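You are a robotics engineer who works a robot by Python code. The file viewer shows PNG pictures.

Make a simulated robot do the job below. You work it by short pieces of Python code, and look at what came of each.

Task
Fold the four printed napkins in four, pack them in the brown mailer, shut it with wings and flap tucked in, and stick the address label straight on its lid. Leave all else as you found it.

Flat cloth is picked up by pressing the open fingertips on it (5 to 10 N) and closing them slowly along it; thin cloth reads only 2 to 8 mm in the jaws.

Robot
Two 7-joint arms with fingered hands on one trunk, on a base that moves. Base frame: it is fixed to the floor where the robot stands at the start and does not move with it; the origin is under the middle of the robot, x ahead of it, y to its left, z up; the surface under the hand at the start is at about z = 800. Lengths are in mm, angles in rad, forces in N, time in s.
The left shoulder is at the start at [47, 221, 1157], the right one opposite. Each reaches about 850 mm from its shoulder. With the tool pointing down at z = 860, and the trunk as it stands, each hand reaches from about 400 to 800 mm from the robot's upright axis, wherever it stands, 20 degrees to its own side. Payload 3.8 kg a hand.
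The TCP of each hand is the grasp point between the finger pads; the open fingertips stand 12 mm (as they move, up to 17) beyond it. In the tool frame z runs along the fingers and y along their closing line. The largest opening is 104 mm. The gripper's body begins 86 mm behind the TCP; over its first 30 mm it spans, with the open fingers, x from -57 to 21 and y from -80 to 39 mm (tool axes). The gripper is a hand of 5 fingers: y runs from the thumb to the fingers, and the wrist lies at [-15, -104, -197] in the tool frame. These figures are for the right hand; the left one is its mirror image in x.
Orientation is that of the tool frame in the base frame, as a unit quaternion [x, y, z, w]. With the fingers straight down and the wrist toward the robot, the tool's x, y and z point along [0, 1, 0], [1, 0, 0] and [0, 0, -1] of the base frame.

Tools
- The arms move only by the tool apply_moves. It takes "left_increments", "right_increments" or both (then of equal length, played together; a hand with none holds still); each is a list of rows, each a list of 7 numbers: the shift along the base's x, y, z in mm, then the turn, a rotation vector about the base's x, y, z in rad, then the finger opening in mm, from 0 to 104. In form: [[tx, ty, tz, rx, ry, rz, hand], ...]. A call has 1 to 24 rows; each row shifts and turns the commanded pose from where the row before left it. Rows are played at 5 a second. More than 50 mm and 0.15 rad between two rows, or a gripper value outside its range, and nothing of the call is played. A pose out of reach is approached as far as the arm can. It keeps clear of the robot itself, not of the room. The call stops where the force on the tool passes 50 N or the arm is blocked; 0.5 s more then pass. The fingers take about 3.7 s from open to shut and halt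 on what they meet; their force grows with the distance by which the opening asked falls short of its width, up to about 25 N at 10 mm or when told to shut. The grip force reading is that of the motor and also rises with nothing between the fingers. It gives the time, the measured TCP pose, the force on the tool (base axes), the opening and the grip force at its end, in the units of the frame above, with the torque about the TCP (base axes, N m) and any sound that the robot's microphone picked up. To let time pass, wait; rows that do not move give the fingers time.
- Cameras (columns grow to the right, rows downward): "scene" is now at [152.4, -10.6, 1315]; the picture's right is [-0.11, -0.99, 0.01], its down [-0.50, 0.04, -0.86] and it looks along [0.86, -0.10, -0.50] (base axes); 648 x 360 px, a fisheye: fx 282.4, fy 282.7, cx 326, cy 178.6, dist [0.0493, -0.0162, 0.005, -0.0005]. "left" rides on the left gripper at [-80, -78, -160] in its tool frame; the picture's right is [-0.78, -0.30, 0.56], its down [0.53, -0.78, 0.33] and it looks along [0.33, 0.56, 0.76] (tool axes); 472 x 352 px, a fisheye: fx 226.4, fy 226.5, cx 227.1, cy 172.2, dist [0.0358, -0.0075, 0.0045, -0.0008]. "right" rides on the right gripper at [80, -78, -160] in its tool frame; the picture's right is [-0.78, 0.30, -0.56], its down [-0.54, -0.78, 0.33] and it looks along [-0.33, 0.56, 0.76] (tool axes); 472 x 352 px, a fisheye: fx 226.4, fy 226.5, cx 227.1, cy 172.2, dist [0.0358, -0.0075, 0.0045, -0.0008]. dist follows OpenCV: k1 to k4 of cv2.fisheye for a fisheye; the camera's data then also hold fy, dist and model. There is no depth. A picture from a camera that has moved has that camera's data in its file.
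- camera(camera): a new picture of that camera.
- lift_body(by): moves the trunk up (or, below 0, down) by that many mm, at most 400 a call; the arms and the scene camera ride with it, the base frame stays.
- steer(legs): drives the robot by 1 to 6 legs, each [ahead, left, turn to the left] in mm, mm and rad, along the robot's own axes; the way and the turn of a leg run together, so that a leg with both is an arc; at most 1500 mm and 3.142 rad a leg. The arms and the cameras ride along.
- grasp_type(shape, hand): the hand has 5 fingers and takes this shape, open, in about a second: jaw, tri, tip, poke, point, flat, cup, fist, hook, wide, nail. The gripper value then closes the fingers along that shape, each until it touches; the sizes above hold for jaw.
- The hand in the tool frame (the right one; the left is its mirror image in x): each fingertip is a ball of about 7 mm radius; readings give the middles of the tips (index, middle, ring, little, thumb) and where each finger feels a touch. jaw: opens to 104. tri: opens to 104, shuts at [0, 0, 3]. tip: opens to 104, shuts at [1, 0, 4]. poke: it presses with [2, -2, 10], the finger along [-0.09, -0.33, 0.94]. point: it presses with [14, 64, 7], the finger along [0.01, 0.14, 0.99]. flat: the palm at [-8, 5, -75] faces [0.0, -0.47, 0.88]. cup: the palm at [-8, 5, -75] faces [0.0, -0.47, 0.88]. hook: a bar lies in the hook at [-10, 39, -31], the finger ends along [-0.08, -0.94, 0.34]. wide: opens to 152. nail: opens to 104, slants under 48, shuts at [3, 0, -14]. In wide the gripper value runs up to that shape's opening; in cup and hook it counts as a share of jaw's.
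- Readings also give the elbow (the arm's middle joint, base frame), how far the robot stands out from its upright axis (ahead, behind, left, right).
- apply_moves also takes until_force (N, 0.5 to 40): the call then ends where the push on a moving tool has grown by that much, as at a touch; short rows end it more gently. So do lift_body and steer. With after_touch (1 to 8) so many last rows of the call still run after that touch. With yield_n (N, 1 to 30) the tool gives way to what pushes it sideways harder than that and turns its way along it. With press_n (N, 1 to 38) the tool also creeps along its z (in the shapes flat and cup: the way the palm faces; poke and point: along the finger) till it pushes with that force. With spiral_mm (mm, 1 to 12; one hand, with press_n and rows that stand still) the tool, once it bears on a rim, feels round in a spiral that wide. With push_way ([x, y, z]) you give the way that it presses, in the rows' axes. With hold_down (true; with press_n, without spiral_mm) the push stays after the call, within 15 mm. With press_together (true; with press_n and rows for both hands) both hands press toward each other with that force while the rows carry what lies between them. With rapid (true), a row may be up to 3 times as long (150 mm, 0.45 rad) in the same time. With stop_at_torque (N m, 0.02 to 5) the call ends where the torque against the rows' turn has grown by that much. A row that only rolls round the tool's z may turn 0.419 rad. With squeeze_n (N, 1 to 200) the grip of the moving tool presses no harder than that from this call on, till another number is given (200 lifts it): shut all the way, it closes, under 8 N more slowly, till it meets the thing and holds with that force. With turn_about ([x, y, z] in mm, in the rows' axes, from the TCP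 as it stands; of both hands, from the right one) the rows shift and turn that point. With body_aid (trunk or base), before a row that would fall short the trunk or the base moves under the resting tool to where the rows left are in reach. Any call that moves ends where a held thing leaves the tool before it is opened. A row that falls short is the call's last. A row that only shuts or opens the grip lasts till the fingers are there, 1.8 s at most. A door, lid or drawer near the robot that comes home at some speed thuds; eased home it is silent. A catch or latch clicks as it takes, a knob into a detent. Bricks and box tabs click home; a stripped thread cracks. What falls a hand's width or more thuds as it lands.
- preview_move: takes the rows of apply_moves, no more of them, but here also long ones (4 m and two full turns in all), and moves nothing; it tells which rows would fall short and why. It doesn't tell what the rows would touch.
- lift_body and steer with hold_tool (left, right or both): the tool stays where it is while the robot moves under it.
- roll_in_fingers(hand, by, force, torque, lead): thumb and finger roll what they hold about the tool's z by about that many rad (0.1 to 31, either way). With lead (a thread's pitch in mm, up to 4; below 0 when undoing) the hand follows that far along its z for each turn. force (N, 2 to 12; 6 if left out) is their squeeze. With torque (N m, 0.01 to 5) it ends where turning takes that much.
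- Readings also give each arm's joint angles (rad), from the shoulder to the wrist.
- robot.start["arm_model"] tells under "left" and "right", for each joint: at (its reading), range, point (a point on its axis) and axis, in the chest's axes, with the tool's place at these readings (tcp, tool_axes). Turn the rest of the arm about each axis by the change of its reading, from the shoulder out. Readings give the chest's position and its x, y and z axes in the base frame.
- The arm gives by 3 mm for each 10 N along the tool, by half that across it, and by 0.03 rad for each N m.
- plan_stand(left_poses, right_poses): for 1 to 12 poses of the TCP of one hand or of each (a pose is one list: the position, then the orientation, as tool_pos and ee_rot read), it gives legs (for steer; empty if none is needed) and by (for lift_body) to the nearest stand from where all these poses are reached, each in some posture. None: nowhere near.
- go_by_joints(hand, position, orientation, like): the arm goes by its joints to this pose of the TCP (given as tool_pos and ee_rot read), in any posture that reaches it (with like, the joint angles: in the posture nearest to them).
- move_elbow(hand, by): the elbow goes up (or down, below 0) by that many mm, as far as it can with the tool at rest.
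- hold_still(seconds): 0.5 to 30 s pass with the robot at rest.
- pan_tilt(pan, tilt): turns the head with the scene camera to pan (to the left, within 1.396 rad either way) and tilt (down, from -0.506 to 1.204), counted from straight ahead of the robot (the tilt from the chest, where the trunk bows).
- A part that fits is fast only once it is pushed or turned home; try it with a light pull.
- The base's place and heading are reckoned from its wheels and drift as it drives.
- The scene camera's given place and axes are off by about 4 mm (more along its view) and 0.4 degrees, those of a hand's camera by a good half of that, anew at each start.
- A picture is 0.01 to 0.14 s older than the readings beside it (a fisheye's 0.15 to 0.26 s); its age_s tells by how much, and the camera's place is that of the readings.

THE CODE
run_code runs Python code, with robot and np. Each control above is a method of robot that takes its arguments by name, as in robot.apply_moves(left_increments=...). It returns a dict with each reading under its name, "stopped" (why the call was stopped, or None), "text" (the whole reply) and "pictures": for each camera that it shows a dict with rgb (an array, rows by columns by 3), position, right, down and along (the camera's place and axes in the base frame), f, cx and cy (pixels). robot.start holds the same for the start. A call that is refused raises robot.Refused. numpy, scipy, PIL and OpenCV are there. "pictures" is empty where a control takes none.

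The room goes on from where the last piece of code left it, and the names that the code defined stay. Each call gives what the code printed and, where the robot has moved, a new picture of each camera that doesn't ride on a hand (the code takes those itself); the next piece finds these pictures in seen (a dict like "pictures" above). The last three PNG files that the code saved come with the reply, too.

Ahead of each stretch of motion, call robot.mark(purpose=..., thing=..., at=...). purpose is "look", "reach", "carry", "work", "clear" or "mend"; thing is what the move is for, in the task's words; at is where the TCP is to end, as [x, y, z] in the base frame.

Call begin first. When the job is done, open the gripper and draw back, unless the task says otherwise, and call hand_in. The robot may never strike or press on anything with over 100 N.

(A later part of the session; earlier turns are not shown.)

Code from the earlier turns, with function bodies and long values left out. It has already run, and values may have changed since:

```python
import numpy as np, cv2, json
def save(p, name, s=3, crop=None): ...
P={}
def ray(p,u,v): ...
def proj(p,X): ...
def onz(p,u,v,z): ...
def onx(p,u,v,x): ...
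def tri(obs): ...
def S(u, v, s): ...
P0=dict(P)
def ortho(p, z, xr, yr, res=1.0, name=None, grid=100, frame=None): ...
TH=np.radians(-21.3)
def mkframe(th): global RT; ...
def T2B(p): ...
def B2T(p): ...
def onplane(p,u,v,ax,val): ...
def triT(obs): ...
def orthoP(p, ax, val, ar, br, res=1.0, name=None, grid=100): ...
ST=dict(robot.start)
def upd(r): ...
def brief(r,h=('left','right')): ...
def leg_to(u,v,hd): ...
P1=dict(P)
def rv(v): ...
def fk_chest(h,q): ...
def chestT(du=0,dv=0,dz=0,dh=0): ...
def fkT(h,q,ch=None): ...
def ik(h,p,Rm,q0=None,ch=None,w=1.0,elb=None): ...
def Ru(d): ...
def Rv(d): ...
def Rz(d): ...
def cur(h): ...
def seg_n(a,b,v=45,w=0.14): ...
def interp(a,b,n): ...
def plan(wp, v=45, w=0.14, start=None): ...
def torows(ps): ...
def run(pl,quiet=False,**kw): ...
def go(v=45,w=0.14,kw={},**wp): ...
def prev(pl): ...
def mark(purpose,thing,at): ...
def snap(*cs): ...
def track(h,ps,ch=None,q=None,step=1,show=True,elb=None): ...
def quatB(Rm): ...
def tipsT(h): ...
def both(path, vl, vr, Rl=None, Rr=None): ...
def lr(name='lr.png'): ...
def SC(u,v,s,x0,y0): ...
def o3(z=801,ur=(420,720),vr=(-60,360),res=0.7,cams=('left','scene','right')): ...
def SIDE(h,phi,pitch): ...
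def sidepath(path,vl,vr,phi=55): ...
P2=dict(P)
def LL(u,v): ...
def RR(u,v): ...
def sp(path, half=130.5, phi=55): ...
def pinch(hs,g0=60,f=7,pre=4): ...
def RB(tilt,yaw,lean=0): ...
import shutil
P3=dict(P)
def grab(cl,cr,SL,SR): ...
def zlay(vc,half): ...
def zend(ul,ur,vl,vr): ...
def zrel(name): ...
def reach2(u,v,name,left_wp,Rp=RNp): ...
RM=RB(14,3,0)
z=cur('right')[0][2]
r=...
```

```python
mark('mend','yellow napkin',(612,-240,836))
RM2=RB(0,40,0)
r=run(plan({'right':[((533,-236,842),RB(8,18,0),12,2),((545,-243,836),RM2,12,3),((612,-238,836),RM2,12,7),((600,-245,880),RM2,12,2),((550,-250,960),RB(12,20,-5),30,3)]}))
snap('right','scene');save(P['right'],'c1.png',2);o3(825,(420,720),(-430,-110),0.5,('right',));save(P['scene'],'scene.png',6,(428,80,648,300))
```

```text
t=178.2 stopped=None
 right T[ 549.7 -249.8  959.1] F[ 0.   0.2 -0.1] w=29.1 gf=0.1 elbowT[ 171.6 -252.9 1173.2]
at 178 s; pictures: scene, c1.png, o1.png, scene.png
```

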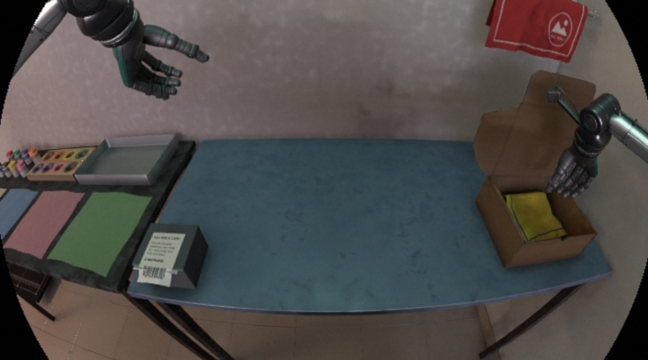

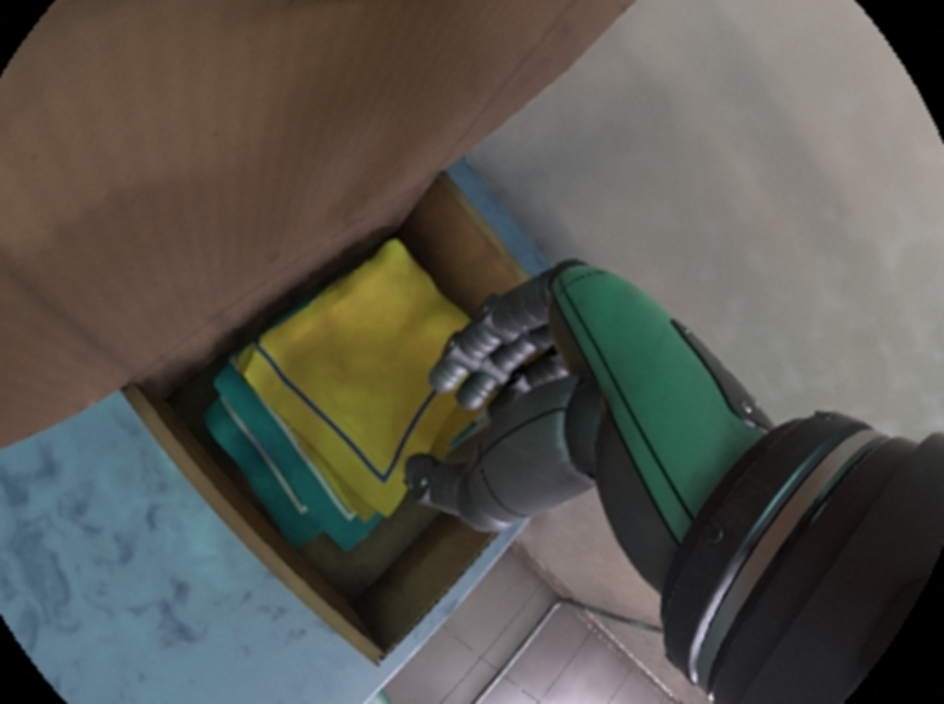

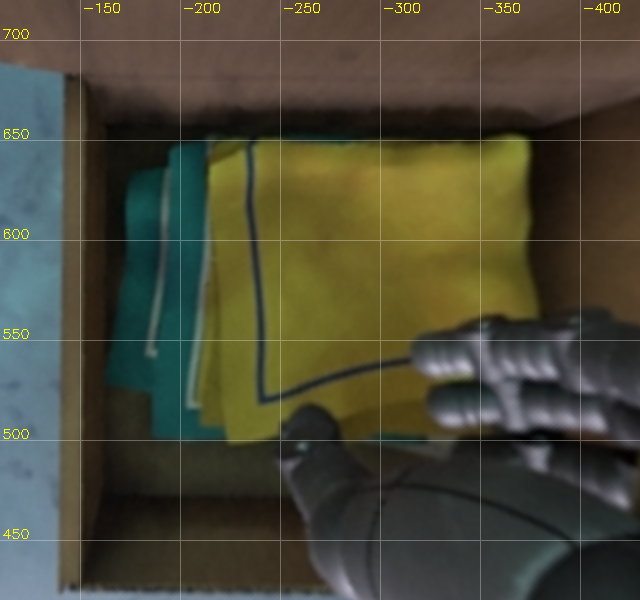

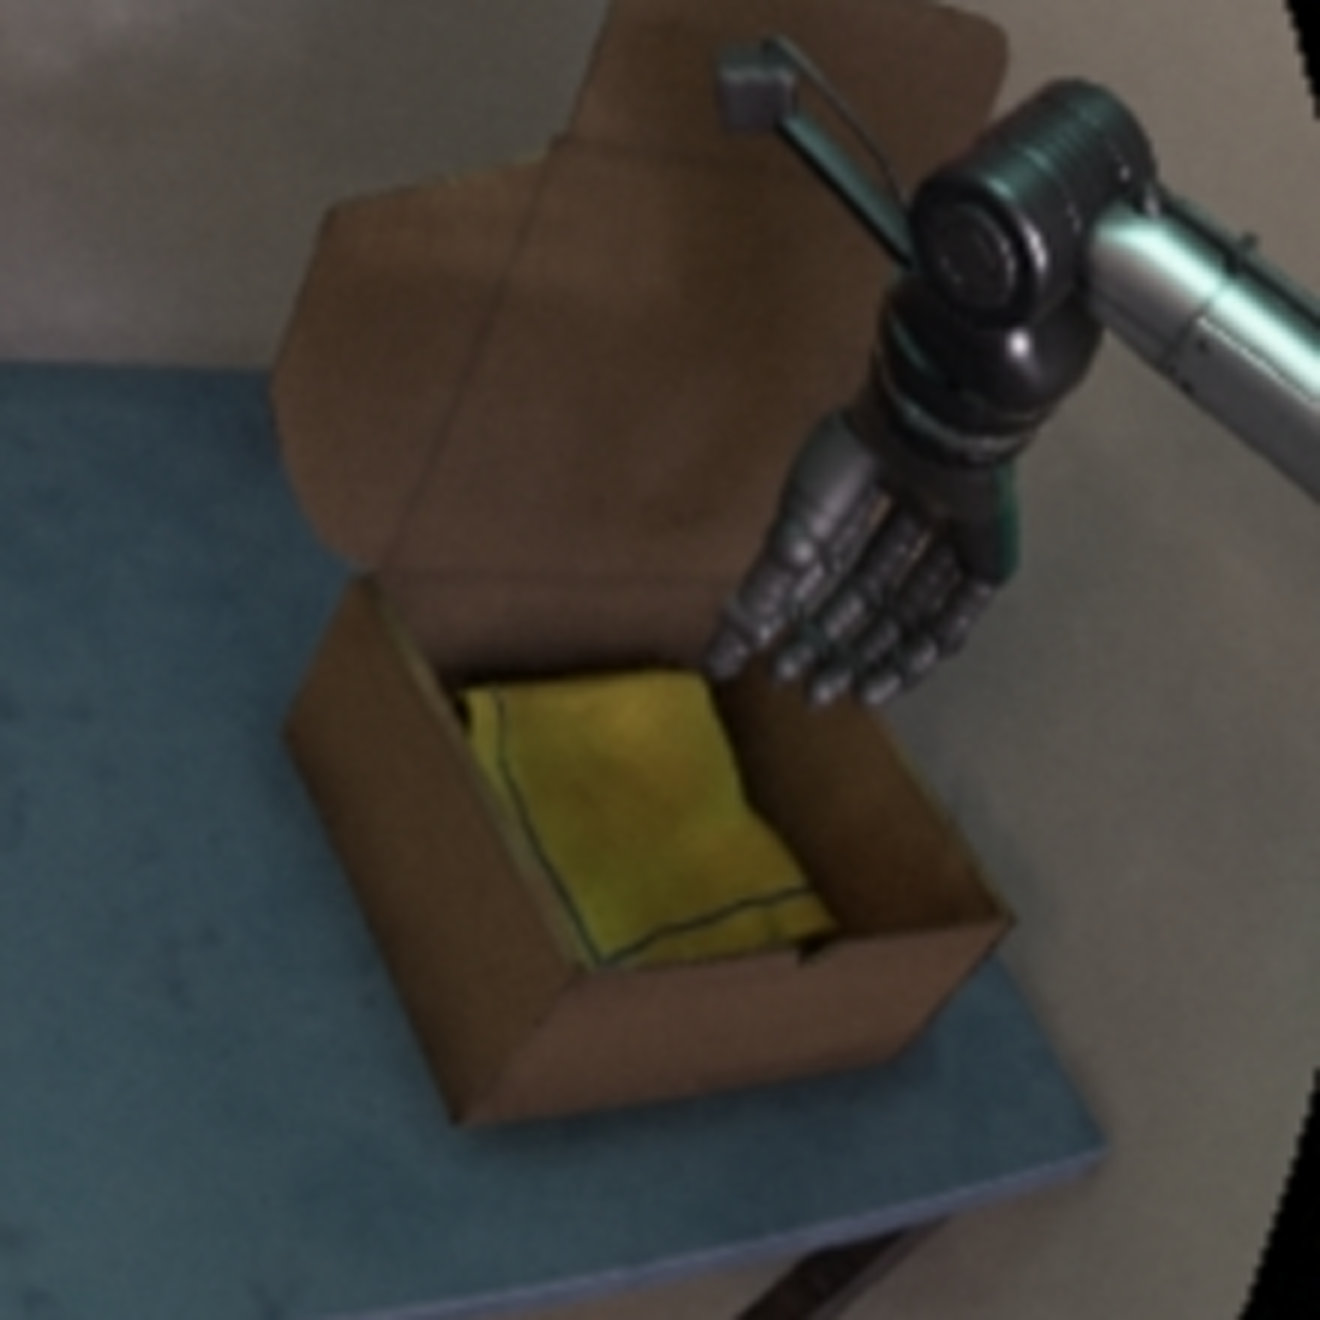

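```python
sc=P3['scene']
for uv in [(1436,920),(1455,990),(1480,1070)]: print('baseboard foot',onplane(sc,*S(*uv,3),2,0))
print('room corner at table',onplane(P2['right'],*S(1668-944,185,2),2,799), triT([(P2['right'],*S(1668-944,185,2)),(P0['scene'],*S(1780,170,3))]))
print('red lines',triT([(P2['right'],*S(1432-944,202,2)),(sc,*S(1484,121,3))]),triT([(P1['right'],*S(839,225,2)),(sc,*S(1706,171,3)),(P1['scene'],*S(1605,149,3))]))
def base():
    x,y,h=ST['robot x, y, heading'];b=B2T([x,y,0]);return b,h-TH
def standch(u,v,hd):
    b,h=base();return chestT(u-b[0],v-b[1],0,np.radians(hd)-h)
def tonow(p,Rm,u,v,hd):
    b,h=base();Z=rv([0,0,h-np.radians(hd)]);return b+Z@(np.array(p,float)-[u,v,0]),Z@Rm
STAND=(88,65,-6)
ch=standch(*STAND)
preR=((690,-398,1275),SIDE('right',55,30));preL=((700,-140,1270),SIDE('left',38,28))
a=tonow(*preR,*STAND);b=tonow(*preL,*STAND);print(a[0],b[0])
pl=plan({'right':[((545,-215,1100),RB(28,5,-22),60),((570,-180,1240),Rz(6)@SIDE('right',55,48),70),(a[0],a[1],70)],
         'left':[((600,380,1200),SIDE('left',50,42),70),((620,240,1245),SIDE('left',44,34),70),(b[0],b[1],70)]})
qs={}
for h in pl: print(h);qs[h]=track(h,pl[h],step=4)
prev(pl)
GR,GL=SIDE('right',55,22),SIDE('left',38,22)
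pl2=plan({'right':[((745,-405,1215),GR,70),((822,-402,1190),GR,70),((740,-400,1330),SIDE('right',55,25),0),((620,-380,1470),SIDE('right',55,25),0)],
          'left':[((750,-148,1212),GL,70),((825,-152,1187),GL,70),((740,-140,1330),SIDE('left',38,25),0),((620,-115,1470),SIDE('left',40,25),0)]},start={'right':(np.array(preR[0],float),preR[1],70),'left':(np.array(preL[0],float),preL[1],70)})
for h in pl2: print(h);track(h,pl2[h],ch=ch,q=qs[h],step=2)
```

```text
baseboard foot [ 692.3 -528.9    0. ]
baseboard foot [ 561.6 -525.8    0. ]
baseboard foot [ 419.  -531.7    0. ]
room corner at table [ 959.1 -518.   799. ] (array([ 557.1, -147.4, 1311.2]), array([82.7, 82.7]))
red lines (array([ 818.6, -152.1, 1184.3]), array([0.7, 0.7])) (array([ 787.4, -374.6, 1191. ]), array([1.2, 1.7, 1.3]))
[ 685.9 -147.8 1275. ] [ 670.3  110.  1270. ]
right
0 [ 549.7 -249.8  959.1] q [2.03, 1.37, -1.9, 1.65, 1.17, -1.45, 1.54] e 0.0 0.00 elb [ 171.9 -253.4 1173.1] wr [ 496.4 -197.6 1170. ]
4 [ 545. -215. 1100.] q [2.22, 1.46, -1.71, 1.69, 1.43, -1.58, 1.7] e 0.0 0.00 elb [ 143.8 -259.5 1181.7] wr [ 447.5 -216.7 1301.3]
8 [ 570. -180. 1240.] q [2.34, 1.41, -1.57, 1.6, 1.59, -1.47, 1.68] e 0.0 0.00 elb [ 150.3 -255.8 1200.5] wr [ 414.4 -224.1 1394.5]
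12 [ 685.9 -147.8 1275. ] q [2.22, 1.21, -1.6, 1.43, 1.51, -1.02, 1.74] e 0.0 0.00 elb [ 202.2 -235.7 1218.7] wr [ 490.3 -195.  1372.7]
left
0 [ 600.1  469.3 1168.6] q [1.88, 1.1, -1.25, 1.95, 1.28, -1.54, 2.39] e 0.0 0.00 elb [ 243.7  717.5 1191.9] wr [ 446.7  497.4 1329. ]
4 [ 600.  380. 1200.] q [1.9, 0.94, -1.24, 2.01, 1.19, -1.5, 2.58] e 0.0 0.00 elb [ 279.3  689.5 1202.9] wr [ 427.8  426.8 1334.9]
8 [ 620.  240. 1245.] q [1.96, 0.56, -1.28, 1.82, 1.03, -1.45, 2.73] e 0.0 0.00 elb [ 342.2  601.  1230.1] wr [ 435.7  309.4 1351.2]
12 [ 670.3  110.  1270. ] q [2.01, 0.12, -1.36, 1.36, 0.85, -1.33, 2.8] e 0.0 0.00 elb [ 368.6  476.  1248.8] wr [ 475.2  182.1 1352.4]
12 rows: every row is in reach
left fingertips at the last pose, as now bent (base frame): [[704.0, -128.0, 1259.0], [696.0, -126.0, 1244.0], [687.0, -121.0, 1230.0], [676.0, -108.0, 1222.0], [630.0, -160.0, 1285.0]]
right fingertips at the last pose, as now bent (base frame): [[598.0, -407.0, 1272.0], [590.0, -405.0, 1258.0], [579.0, -404.0, 1245.0], [561.0, -408.0, 1236.0], [582.0, -365.0, 1280.0]]
right
0 [ 690. -398. 1275.] q [2.22, 1.21, -1.6, 1.43, 1.51, -1.02, 1.74] e 0.0 0.00 elb [ 199.9 -437.5 1218.7] wr [ 490.7 -425.6 1372.7]
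2 [ 745. -405. 1215.] q [2.05, 1.19, -1.66, 1.39, 1.44, -0.65, 1.78] e 0.0 0.00 elb [ 215.9 -435.8 1198.9] wr [ 534.  -432.6 1284. ]
4 [ 822. -402. 1190.] q [1.93, 0.91, -1.62, 1.0, 1.58, -0.56, 1.6] e 0.0 0.00 elb [ 289.1 -395.5 1198.9] wr [ 611.  -429.5 1259. ]
6 [ 781. -401. 1260.] q [2.08, 0.99, -1.61, 1.11, 1.55, -0.75, 1.65] e 0.0 0.00 elb [ 262.9 -407.8 1222.7] wr [ 571.9 -428.6 1334.5]
8 [ 740. -400. 1330.] q [2.23, 1.0, -1.57, 1.12, 1.56, -0.96, 1.64] e 0.0 0.00 elb [ 247.8 -408.8 1246.3] wr [ 532.9 -427.6 1410. ]
10 [ 692. -392. 1386.] q [2.35, 1.04, -1.54, 1.19, 1.55, -1.11, 1.67] e 0.0 0.00 elb [ 227.3 -413.3 1261. ] wr [ 484.9 -419.6 1466. ]
12 [ 644. -384. 1442.] q [2.48, 1.03, -1.51, 1.18, 1.55, -1.26, 1.67] e 0.0 0.00 elb [ 214.  -410.3 1279.6] wr [ 436.9 -411.6 1522. ]
13 [ 620. -380. 1470.] q [2.54, 1.01, -1.49, 1.16, 1.55, -1.34, 1.67] e 0.0 0.00 elb [ 209.3 -406.  1291.2] wr [ 412.9 -407.6 1550. ]
left
0 [ 700. -140. 1270.] q [2.01, 0.12, -1.36, 1.36, 0.85, -1.33, 2.8] e 0.0 0.00 elb [ 436.2  254.2 1248.8] wr [ 513.1  -48.8 1352.4]
2 [ 750. -148. 1212.] q [1.9, 0.1, -1.47, 1.29, 0.66, -1.15, 2.86] e 0.0 0.00 elb [ 444.8  247.6 1215.2] wr [ 555.5  -56.8 1274.4]
4 [ 825. -152. 1187.] q [1.84, -0.05, -1.49, 0.87, 0.68, -0.91, 2.71] e 0.0 0.00 elb [ 439.8  202.8 1198.6] wr [ 630.5  -60.8 1249.4]
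6 [ 782.5 -146.  1258.5] q [1.96, 0.01, -1.41, 1.03, 0.79, -1.08, 2.67] e 0.0 0.00 elb [ 436.3  221.8 1234.5] wr [ 589.7  -54.8 1326. ]
8 [ 740. -140. 1330.] q [2.08, 0.02, -1.33, 1.06, 0.89, -1.23, 2.61] e 0.0 0.00 elb [ 424.1  225.8 1270.5] wr [ 549.   -48.8 1402.5]
10 [ 692. -130. 1386.] q [2.19, 0.04, -1.27, 1.13, 0.96, -1.37, 2.61] e 0.0 0.00 elb [ 410.2  232.6 1300.5] wr [ 499.9  -41.7 1459. ]
12 [ 644. -120. 1442.] q [2.31, 0.02, -1.2, 1.11, 1.02, -1.5, 2.59] e 0.0 0.00 elb [ 389.6  231.2 1331. ] wr [ 450.8  -34.5 1515.6]
13 [ 620. -115. 1470.] q [2.38, 0.01, -1.17, 1.08, 1.05, -1.55, 2.56] e 0.0 0.00 elb [ 376.4  227.7 1346.3] wr [ 426.2  -31.  1543.8]
at 178 s; pictures: scene
```

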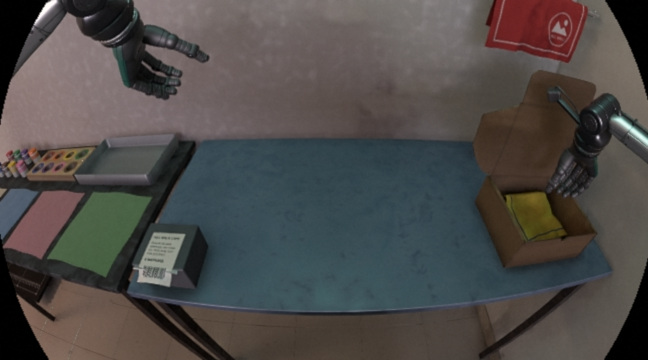

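```python
STAND=(88,72,-6);ch=standch(*STAND)
q,e,er,pts=ik('right',np.array(preR[0],float),preR[1],qs['right'],ch,w=0.05,elb=1090);print(q.round(2).tolist(),pts[3])
track('right',pl2['right'],ch=ch,q=q,step=2);track('left',pl2['left'],ch=ch,q=qs['left'],step=4);
```

```text
[1.35, 0.5, 0.16, 1.41, 0.51, -1.68, 1.3] [ 346.4 -325.4 1094.2]
0 [ 690. -398. 1275.] q [1.35, 0.5, 0.16, 1.41, 0.51, -1.68, 1.3] e 0.0 0.00 elb [ 346.4 -325.4 1094.2] wr [ 490.7 -425.6 1372.7]
2 [ 745. -405. 1215.] q [1.18, 0.43, 0.23, 1.37, 0.52, -1.36, 1.22] e 0.0 0.00 elb [ 341.3 -308.3 1047.7] wr [ 534.  -432.6 1284. ]
4 [ 822. -402. 1190.] q [1.35, 0.37, 0.15, 0.97, 0.47, -1.11, 1.14] e 0.0 0.00 elb [ 365.  -293.2 1087.8] wr [ 611.  -429.6 1259. ]
6 [ 781. -401. 1260.] q [1.43, 0.41, 0.13, 1.08, 0.45, -1.33, 1.21] e 0.0 0.00 elb [ 364.9 -302.8 1111.5] wr [ 571.9 -428.6 1334.5]
8 [ 740. -400. 1330.] q [1.58, 0.44, 0.1, 1.1, 0.44, -1.51, 1.25] e 0.0 0.00 elb [ 364.2 -310.3 1152.7] wr [ 532.9 -427.6 1410. ]
10 [ 692. -392. 1386.] q [1.69, 0.46, 0.08, 1.16, 0.44, -1.66, 1.28] e 0.0 0.00 elb [ 360.  -315.  1179.8] wr [ 484.9 -419.6 1466. ]
12 [ 644. -384. 1442.] q [1.83, 0.47, 0.05, 1.16, 0.43, -1.8, 1.31] e 0.0 0.00 elb [ 351.9 -316.8 1218.3] wr [ 436.9 -411.6 1522. ]
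13 [ 620. -380. 1470.] q [1.93, 0.48, 0.03, 1.13, 0.42, -1.85, 1.31] e 0.0 0.00 elb [ 345.1 -316.2 1241. ] wr [ 412.9 -407.6 1550. ]
0 [ 700. -140. 1270.] q [2.01, 0.1, -1.36, 1.34, 0.85, -1.33, 2.8] e 0.0 0.00 elb [ 435.3  254.2 1249.5] wr [ 513.1  -48.8 1352.4]
4 [ 825. -152. 1187.] q [1.85, -0.08, -1.49, 0.83, 0.69, -0.9, 2.71] e 0.0 0.00 elb [ 437.4  201.1 1198.9] wr [ 630.5  -60.8 1249.4]
8 [ 740. -140. 1330.] q [2.09, -0.01, -1.33, 1.03, 0.89, -1.23, 2.61] e 0.0 0.00 elb [ 422.3  225.2 1271. ] wr [ 549.   -48.8 1402.5]
12 [ 644. -120. 1442.] q [2.31, -0.0, -1.2, 1.08, 1.01, -1.49, 2.58] e 0.0 0.00 elb [ 387.8  231.1 1331.4] wr [ 450.8  -34.5 1515.6]
13 [ 620. -115. 1470.] q [2.38, -0.02, -1.17, 1.05, 1.04, -1.55, 2.56] e 0.0 0.00 elb [ 374.4  227.6 1346.6] wr [ 426.2  -31.  1543.8]
at 178 s; pictures: none, as the robot has not moved
```

```python
a=tonow(*preR,*STAND);b=tonow(*preL,*STAND)
mark('reach','red napkin',(822,-400,1190))
pl=plan({'right':[((545,-215,1100),RB(28,5,-22),60),((570,-180,1240),Rz(6)@SIDE('right',55,48),70),(a[0],a[1],70)],
         'left':[((600,380,1200),SIDE('left',50,42),70),((620,240,1245),SIDE('left',44,34),70),(b[0],b[1],70)]})
r=run(pl)
ez=B2T(r['right_elbow'])[2]
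r=robot.move_elbow(hand='right',by=float(1115-ez));brief(r);print(r['right_joint angles'],r['stands out'])
snap();lr()
```

```text
t=181.8 stopped=None
 right T[ 688.4 -155.8 1273.9] F[ 1.5 -1.  -0.7] w=69.7 gf=0.1 elbowT[ 203.4 -235.3 1218. ]
 left T[ 671.4  103.4 1269.3] F[ 0.3 -0.4 -1.1] w=67.3 gf=0.1 elbowT[ 368.9  468.9 1247.1]
t=184.0 stopped=None
 left T[ 671.9  103.4 1270.1] F[ 0.3 -0.3 -1.3] w=67.3 gf=0.1 elbowT[ 368.9  469.  1249.1]
 right T[ 689.1 -156.1 1274.2] F[ 1.3 -1.2 -0.4] w=69.7 gf=0.1 elbowT[ 284.9 -188.4 1117.8]
[1.375, 0.855, -0.244, 1.396, 0.932, -1.466, 1.539] [690.0, 370.0, 320.0, 500.0]
at 184 s; pictures: scene, lr.png
```

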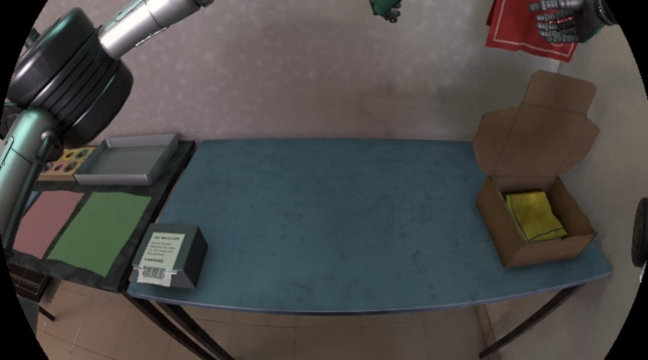

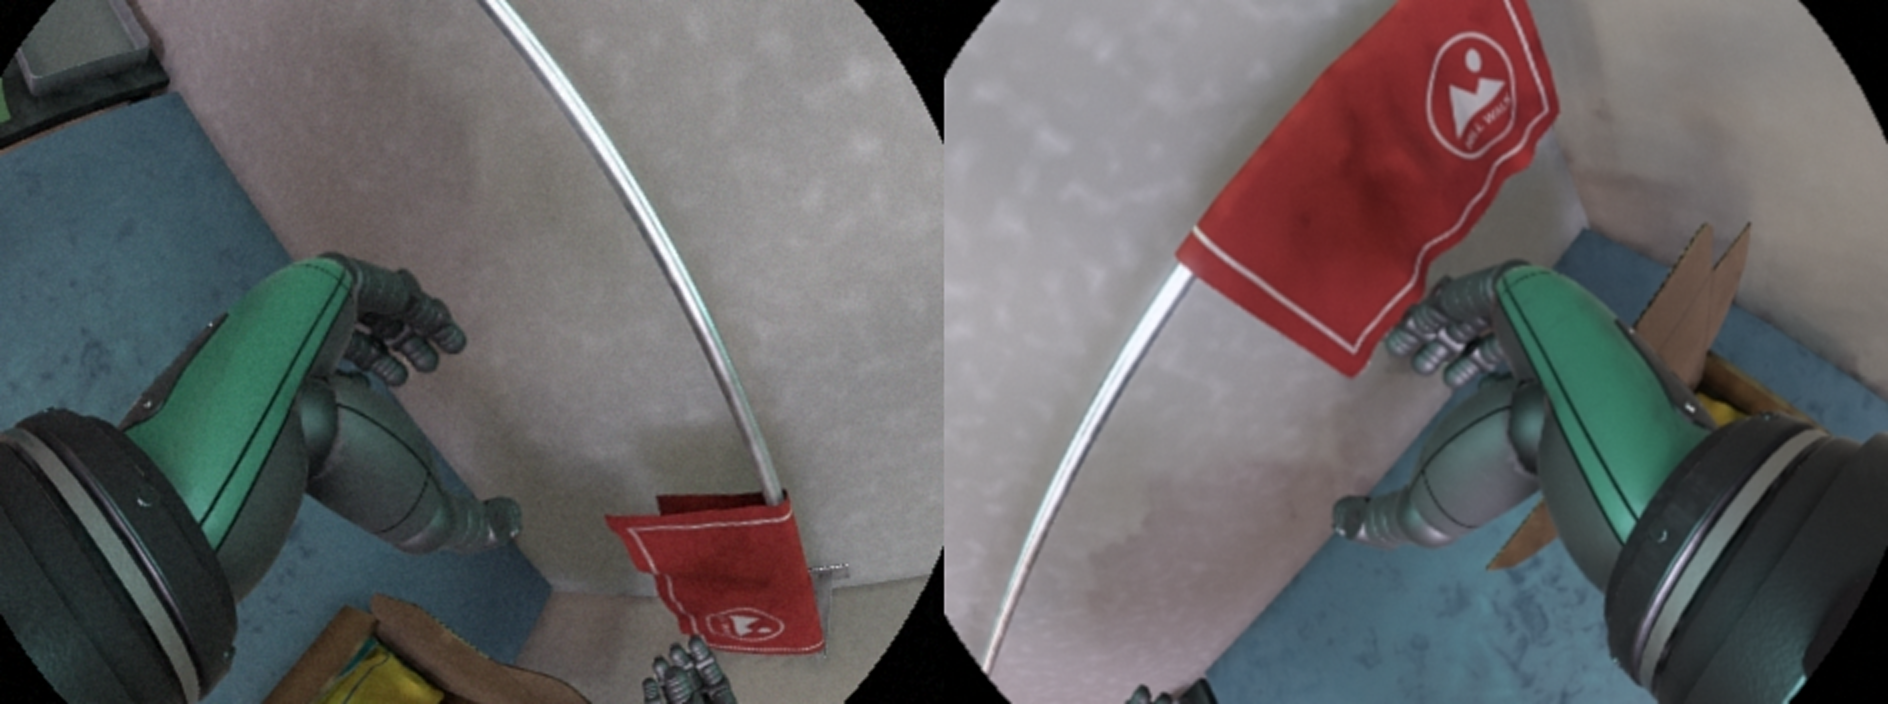

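```python
P4=dict(P)
lg=leg_to(STAND[0],STAND[1]+4,TH+np.radians(STAND[2]));print(lg)
r=robot.steer(legs=[lg]);brief(r);print(base(),r['stands out'])
snap();lr()
```

```text
[56.753677478873136, -174.38045004153275, -0.09947488579445196]
t=186.2 stopped=None
 left T[ 701.3 -137.1 1269.9] F[ 0.4 -0.3 -1.2] w=67.3 gf=0.2 elbowT[ 437.3  257.2 1248.8]
 right T[ 690.5 -397.  1274.3] F[ 1.  -1.1 -0.5] w=69.7 gf=0.0 elbowT[ 285.7 -388.8 1117.9]
(array([90.8, 73.5,  0. ]), np.float64(-0.10824486932520777)) [690.0, 390.0, 350.0, 500.0]
at 186 s; pictures: scene, lr.png
```

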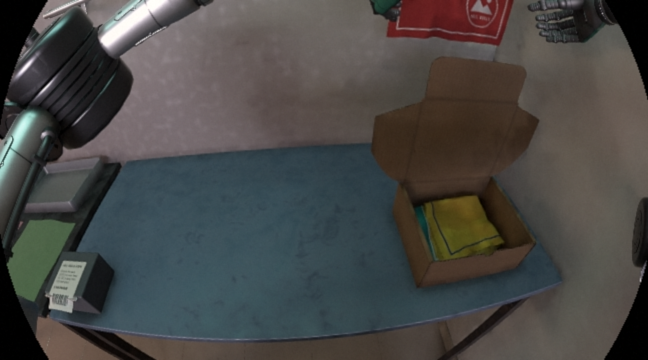

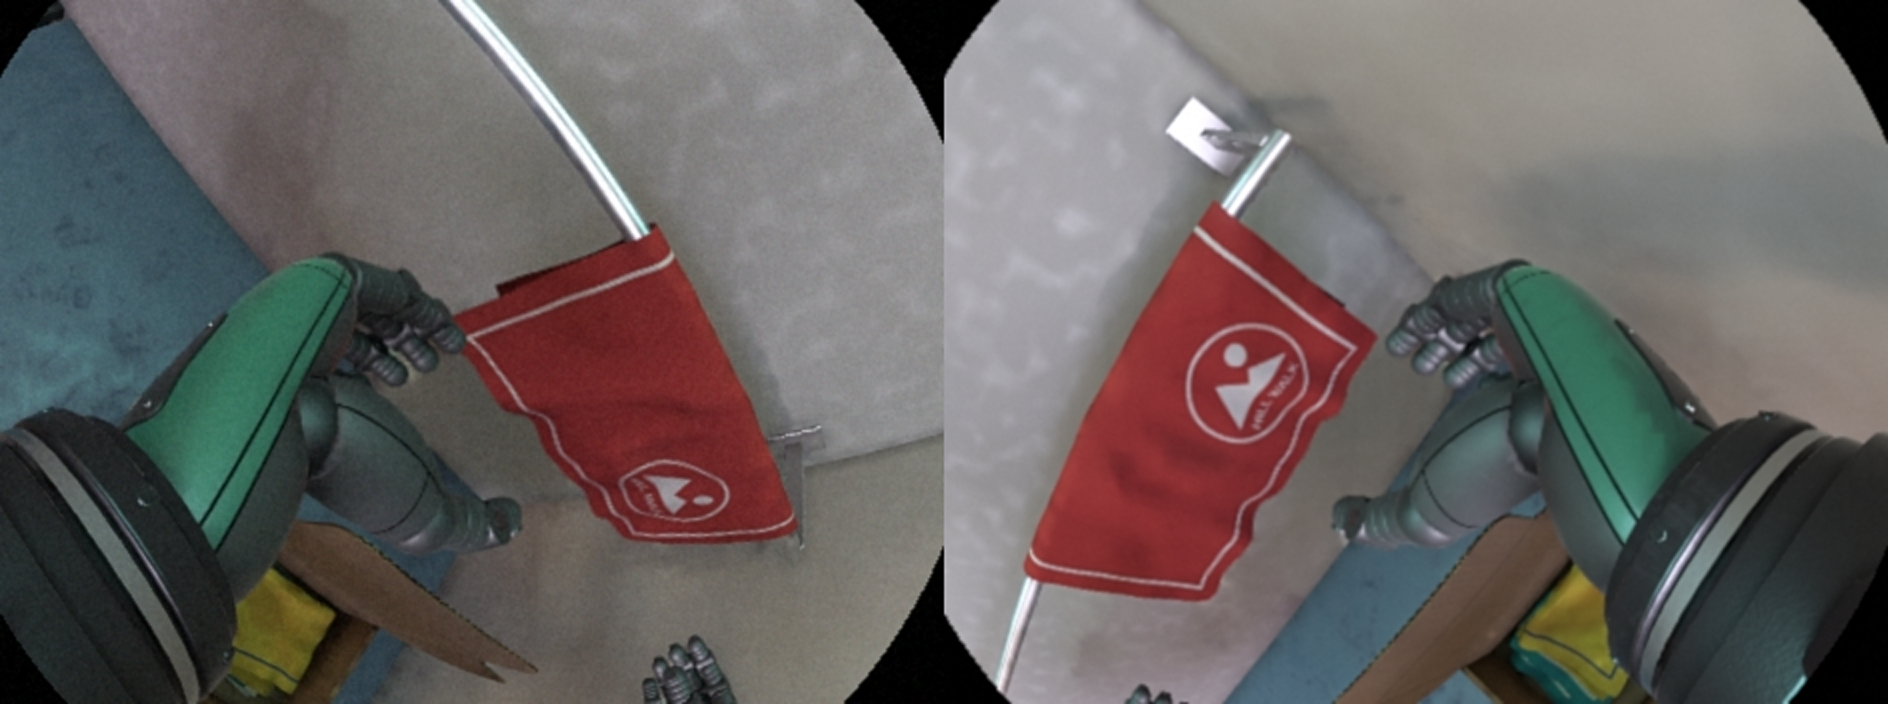

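```python
sc=P['scene'];P5=dict(P)
rl=triT([LL(468,339),RR(1201,586)]);rr_=triT([LL(635,535),RR(1356,348)]);print(rl,rr_)
print('BR corner',triT([LL(625,539),RR(1378,336)]))
print('rail end',triT([LL(803,547),RR(1283,133)]))
print('flap TR',triT([LL(537,670),(sc,526,70)]))
save(sc,'scene.png',6,(350,0,600,300))
print(onplane(sc,526,75,0,662),onplane(sc,432,62,0,664),onplane(sc,480,60,0,664))
```

```text
(array([ 827.9, -151.1, 1176.7]), array([0.7, 0.7])) (array([ 822. , -412.3, 1186.4]), array([1.3, 1.3]))
BR corner (array([ 829.1, -429.6, 1165. ]), array([0.5, 0.5]))
rail end (array([ 841.4, -497.5, 1332. ]), array([6.3, 6.3]))
flap TR (array([ 662.5, -374.2, 1166.4]), array([1.8, 1.8]))
[ 662.  -379.8 1157.2] [ 664.  -164.8 1163.6] [ 664.  -259.7 1174.5]
at 186 s; pictures: scene.png
```

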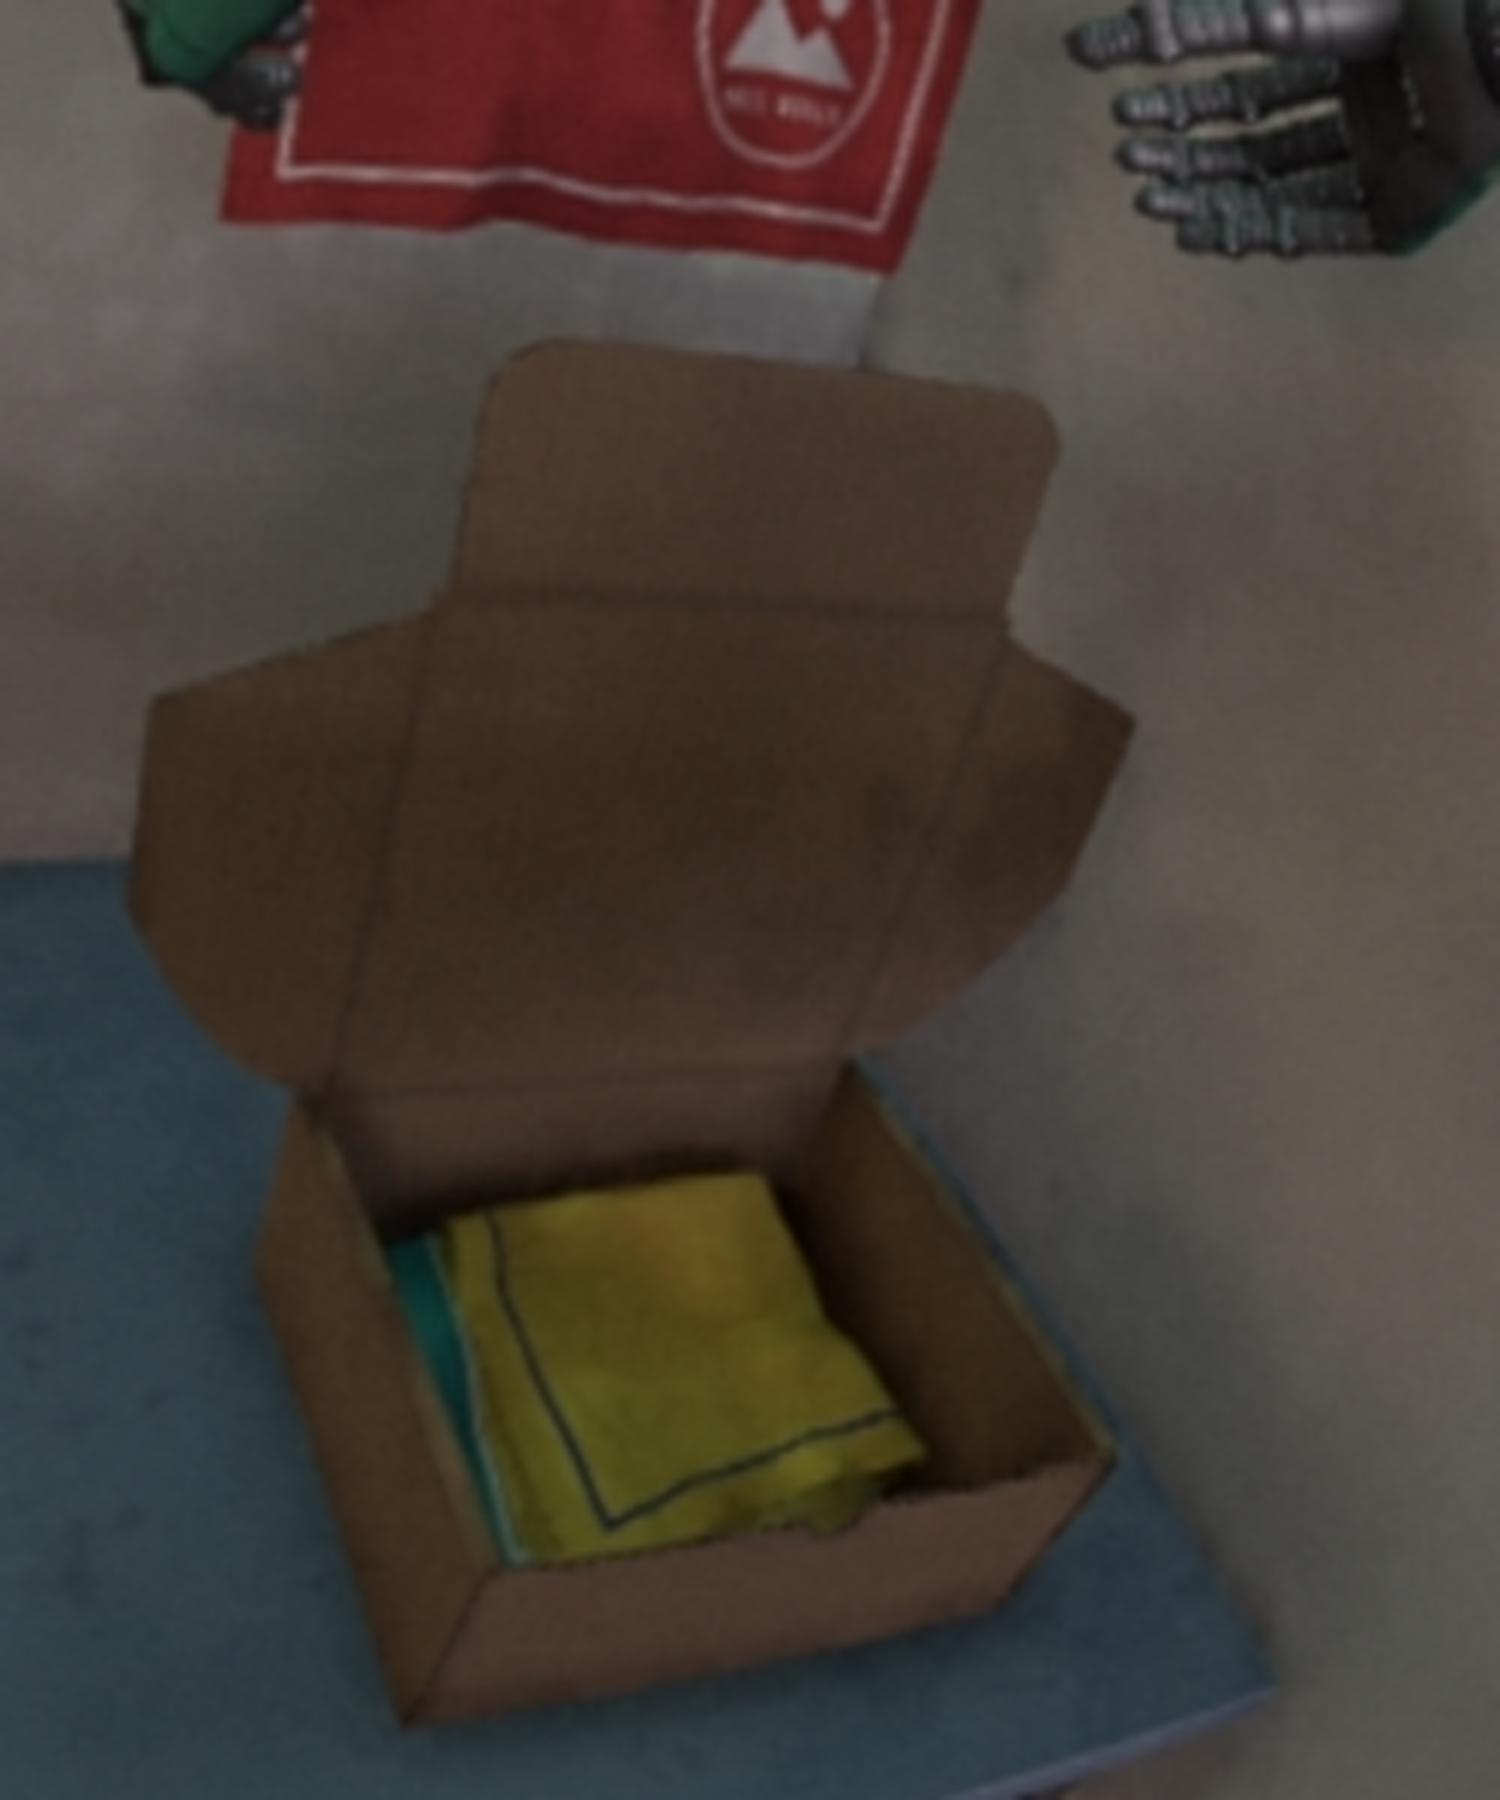

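```python
GR,GL=SIDE('right',60,22),SIDE('left',40,20)
cl=rl[0]+[0,0,3];cr=rr_[0]+[0,0,2]
wp={'left':[((760,cl[1]+10,1208),GL,70),(cl+[0,8,0],GL,70),(cl+[0,3,0],GL,45,4),(cl+[0,1,0],GL,20,4),(None,None,0,1),(None,None,0,1)],
    'right':[((755,cr[1]-6,1217),GR,70),(cr+[0,-6,0],GR,70),(cr+[0,-2,0],GR,45,4),(cr+[0,0,0],GR,20,4),(None,None,0,1),(None,None,0,1)]}
pl=plan(wp,v=35)
track('right',pl['right'][:8],step=2)
rr=prev(pl)
if 'every row is in reach' in rr['text']:
    r=run(pl);print(r['stands out'],r['left_fingertips'],r['right_fingertips'])
    snap();lr()
```

```text
0 [ 690.5 -397.  1274.3] q [1.37, 0.86, -0.24, 1.4, 0.94, -1.46, 1.54] e 0.0 0.00 elb [ 285.1 -388.1 1117.5] wr [ 491.  -424.  1371.9]
2 [ 733.5 -411.2 1236.1] q [1.26, 0.83, -0.25, 1.37, 0.85, -1.23, 1.54] e 0.0 0.00 elb [ 286.5 -381.7 1092.4] wr [ 524.8 -425.6 1315.3]
4 [ 777.3 -418.3 1207.5] q [1.26, 0.75, -0.28, 1.23, 0.78, -1.07, 1.5] e 0.0 0.00 elb [ 303.6 -365.9 1086.1] wr [ 564.9 -426.5 1277.1]
6 [ 822.  -418.3 1188.4] q [1.37, 0.63, -0.34, 0.98, 0.75, -0.95, 1.41] e 0.0 0.00 elb [ 332.3 -341.7 1102.1] wr [ 609.6 -426.5 1258. ]
7 [ 822.  -417.3 1188.4] q [1.37, 0.63, -0.34, 0.98, 0.75, -0.95, 1.42] e 0.0 0.00 elb [ 332.2 -341.6 1101.6] wr [ 609.6 -425.5 1258. ]
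16 rows: every row is in reach
left fingertips at the last pose, as now bent (base frame): [[756.0, -431.0, 1174.0], [751.0, -429.0, 1158.0], [746.0, -423.0, 1143.0], [736.0, -410.0, 1133.0], [678.0, -457.0, 1191.0]]
right fingertips at the last pose, as now bent (base frame): [[627.0, -723.0, 1185.0], [621.0, -721.0, 1170.0], [612.0, -719.0, 1155.0], [595.0, -718.0, 1146.0], [614.0, -640.0, 1196.0]]
t=192.7 stopped=None
 left T[ 826.7 -150.4 1179.9] F[ 0.4 -0.5 -1.1] w=0.0 gf=25.2 elbowT[ 439.3  200.1 1191.9]
 right T[ 822.  -411.6 1188.8] F[ 1.4 -1.3 -0.4] w=5.2 gf=25.0 elbowT[ 332.5 -340.6 1100.1]
[800.0, 390.0, 350.0, 490.0] [[-7.8, 2.4, 4.3], [11.1, 1.1, 4.9], [28.3, 0.2, 0.4], [43.3, 1.3, -11.7], [2.8, -4.0, 3.9]] [[2.9, 10.0, 3.7], [-11.2, 9.0, 3.8], [-27.0, 5.0, 0.2], [-42.7, 5.9, -11.5], [-1.1, 0.4, -0.8]]
at 193 s; pictures: scene, lr.png
```

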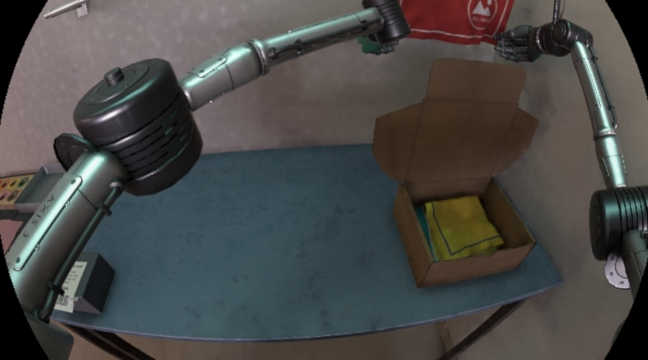

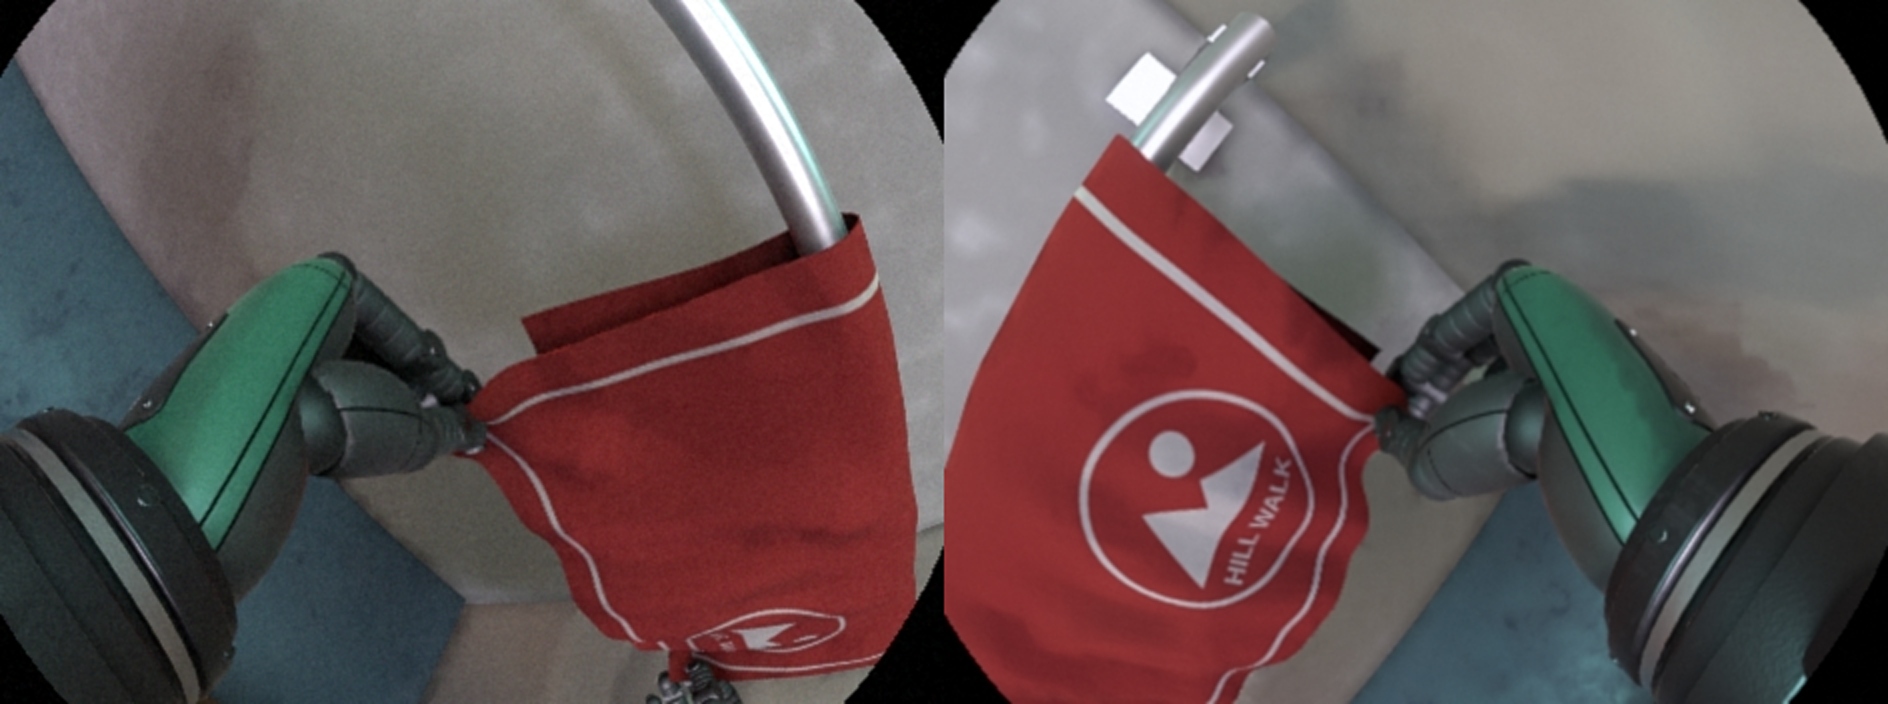

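```python
mark('carry','red napkin',(600,-200,1490))
def sp2(path):
    # (u,vc,z,pitch,phiL,phiR,half,n)
    return {'left':[((u,vc+hf,z),SIDE('left',pl_,t),0,n) for u,vc,z,t,pl_,pr_,hf,n in path],'right':[((u,vc-hf,z),SIDE('right',pr_,t),0,n) for u,vc,z,t,pl_,pr_,hf,n in path]}
pl=plan(sp2([(750,-275,1235,24,40,60,131,3),(705,-255,1330,26,42,58,133,3),(655,-200,1430,27,45,56,134,3),(600,-130,1490,28,48,55,135,3),(585,-70,1490,28,50,55,135,2)]),v=38)
for h in pl: track(h,pl[h],step=3)
rr=prev(pl)
```

```text
0 [ 826.7 -150.4 1179.9] q [1.82, -0.09, -1.49, 0.84, 0.59, -0.92, 2.76] e 0.0 0.00 elb [ 439.1  200.1 1191.9] wr [ 627.2  -66.4 1236.7]
3 [ 750. -144. 1235.] q [1.93, 0.04, -1.41, 1.2, 0.7, -1.22, 2.79] e 0.0 0.00 elb [ 442.3  238.6 1224.1] wr [ 555.   -60.  1305.4]
6 [ 705. -122. 1330.] q [2.09, 0.04, -1.29, 1.21, 0.85, -1.41, 2.7] e 0.0 0.00 elb [ 426.3  243.1 1273.2] wr [ 510.   -45.2 1408.4]
9 [ 667.5  -80.  1405. ] q [2.23, 0.09, -1.2, 1.21, 0.95, -1.57, 2.61] e 0.0 0.00 elb [ 408.4  259.4 1310.8] wr [ 471.   -11.5 1487.2]
12 [ 618.3  -18.7 1470. ] q [2.36, 0.18, -1.12, 1.25, 1.04, -1.75, 2.54] e 0.0 0.00 elb [ 386.3  288.  1343.4] wr [ 420.5   39.5 1556.8]
15 [ 585.   65. 1490.] q [2.4, 0.36, -1.05, 1.41, 1.11, -1.88, 2.5] e 0.0 0.00 elb [ 376.1  344.6 1346.5] wr [ 385.2  111.8 1579.2]
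0 [ 822.  -411.6 1188.8] q [1.36, 0.63, -0.33, 1.0, 0.73, -0.97, 1.43] e 0.0 0.00 elb [ 333.2 -340.3 1099.6] wr [ 609.9 -419.9 1259.4]
3 [ 750. -406. 1235.] q [1.28, 0.78, -0.26, 1.34, 0.78, -1.21, 1.55] e 0.0 0.00 elb [ 298.5 -372.5 1092.2] wr [ 540.1 -414.2 1312. ]
6 [ 705. -388. 1330.] q [1.53, 0.77, -0.29, 1.32, 0.81, -1.47, 1.55] e 0.0 0.00 elb [ 310.4 -370.9 1145.7] wr [ 498.3 -403.9 1414.1]
9 [ 667.5 -347.5 1405. ] q [1.75, 0.7, -0.34, 1.3, 0.8, -1.66, 1.6] e 0.0 0.00 elb [ 321.7 -356.7 1194.1] wr [ 462.4 -369.3 1491.5]
12 [ 618.3 -288.  1470. ] q [1.96, 0.61, -0.39, 1.3, 0.79, -1.85, 1.69] e 0.0 0.00 elb [ 327.5 -334.3 1242.8] wr [ 415.  -314.3 1559.6]
15 [ 585. -205. 1490.] q [2.03, 0.52, -0.45, 1.42, 0.81, -1.98, 1.88] e 0.0 0.00 elb [ 336.6 -310.3 1264. ] wr [ 382.4 -232.6 1580.7]
15 rows: every row is in reach
left fingertips at the last pose, as now bent (base frame): [[575.0, -155.0, 1495.0], [566.0, -154.0, 1479.0], [556.0, -147.0, 1466.0], [545.0, -134.0, 1457.0], [566.0, -157.0, 1489.0]]
right fingertips at the last pose, as now bent (base frame): [[477.0, -412.0, 1489.0], [470.0, -409.0, 1477.0], [460.0, -403.0, 1465.0], [443.0, -405.0, 1455.0], [470.0, -404.0, 1490.0]]
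at 193 s; pictures: scene
```

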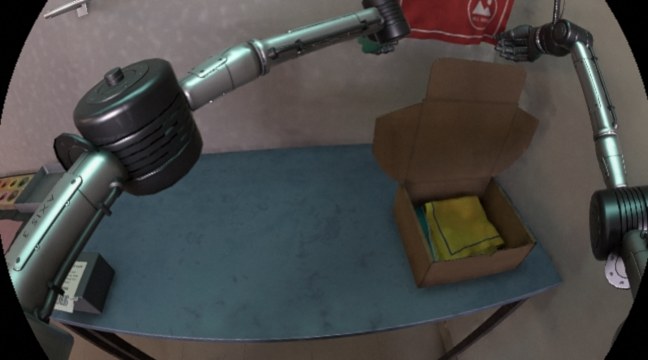

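```python
r=run(pl);print(r['stands out'])
snap();lr()
```

```text
t=197.0 stopped=None
 left T[ 584.7   65.9 1491.1] F[ 0.3 -0.6 -1.5] w=0.0 gf=25.1 elbowT[ 366.5  351.1 1353.1]
 right T[ 585.1 -204.2 1490.6] F[ 1.3 -1.1 -0.7] w=0.5 gf=24.6 elbowT[ 319.3 -326.3 1271.9]
[540.0, 390.0, 380.0, 450.0]
at 197 s; pictures: scene, lr.png
```

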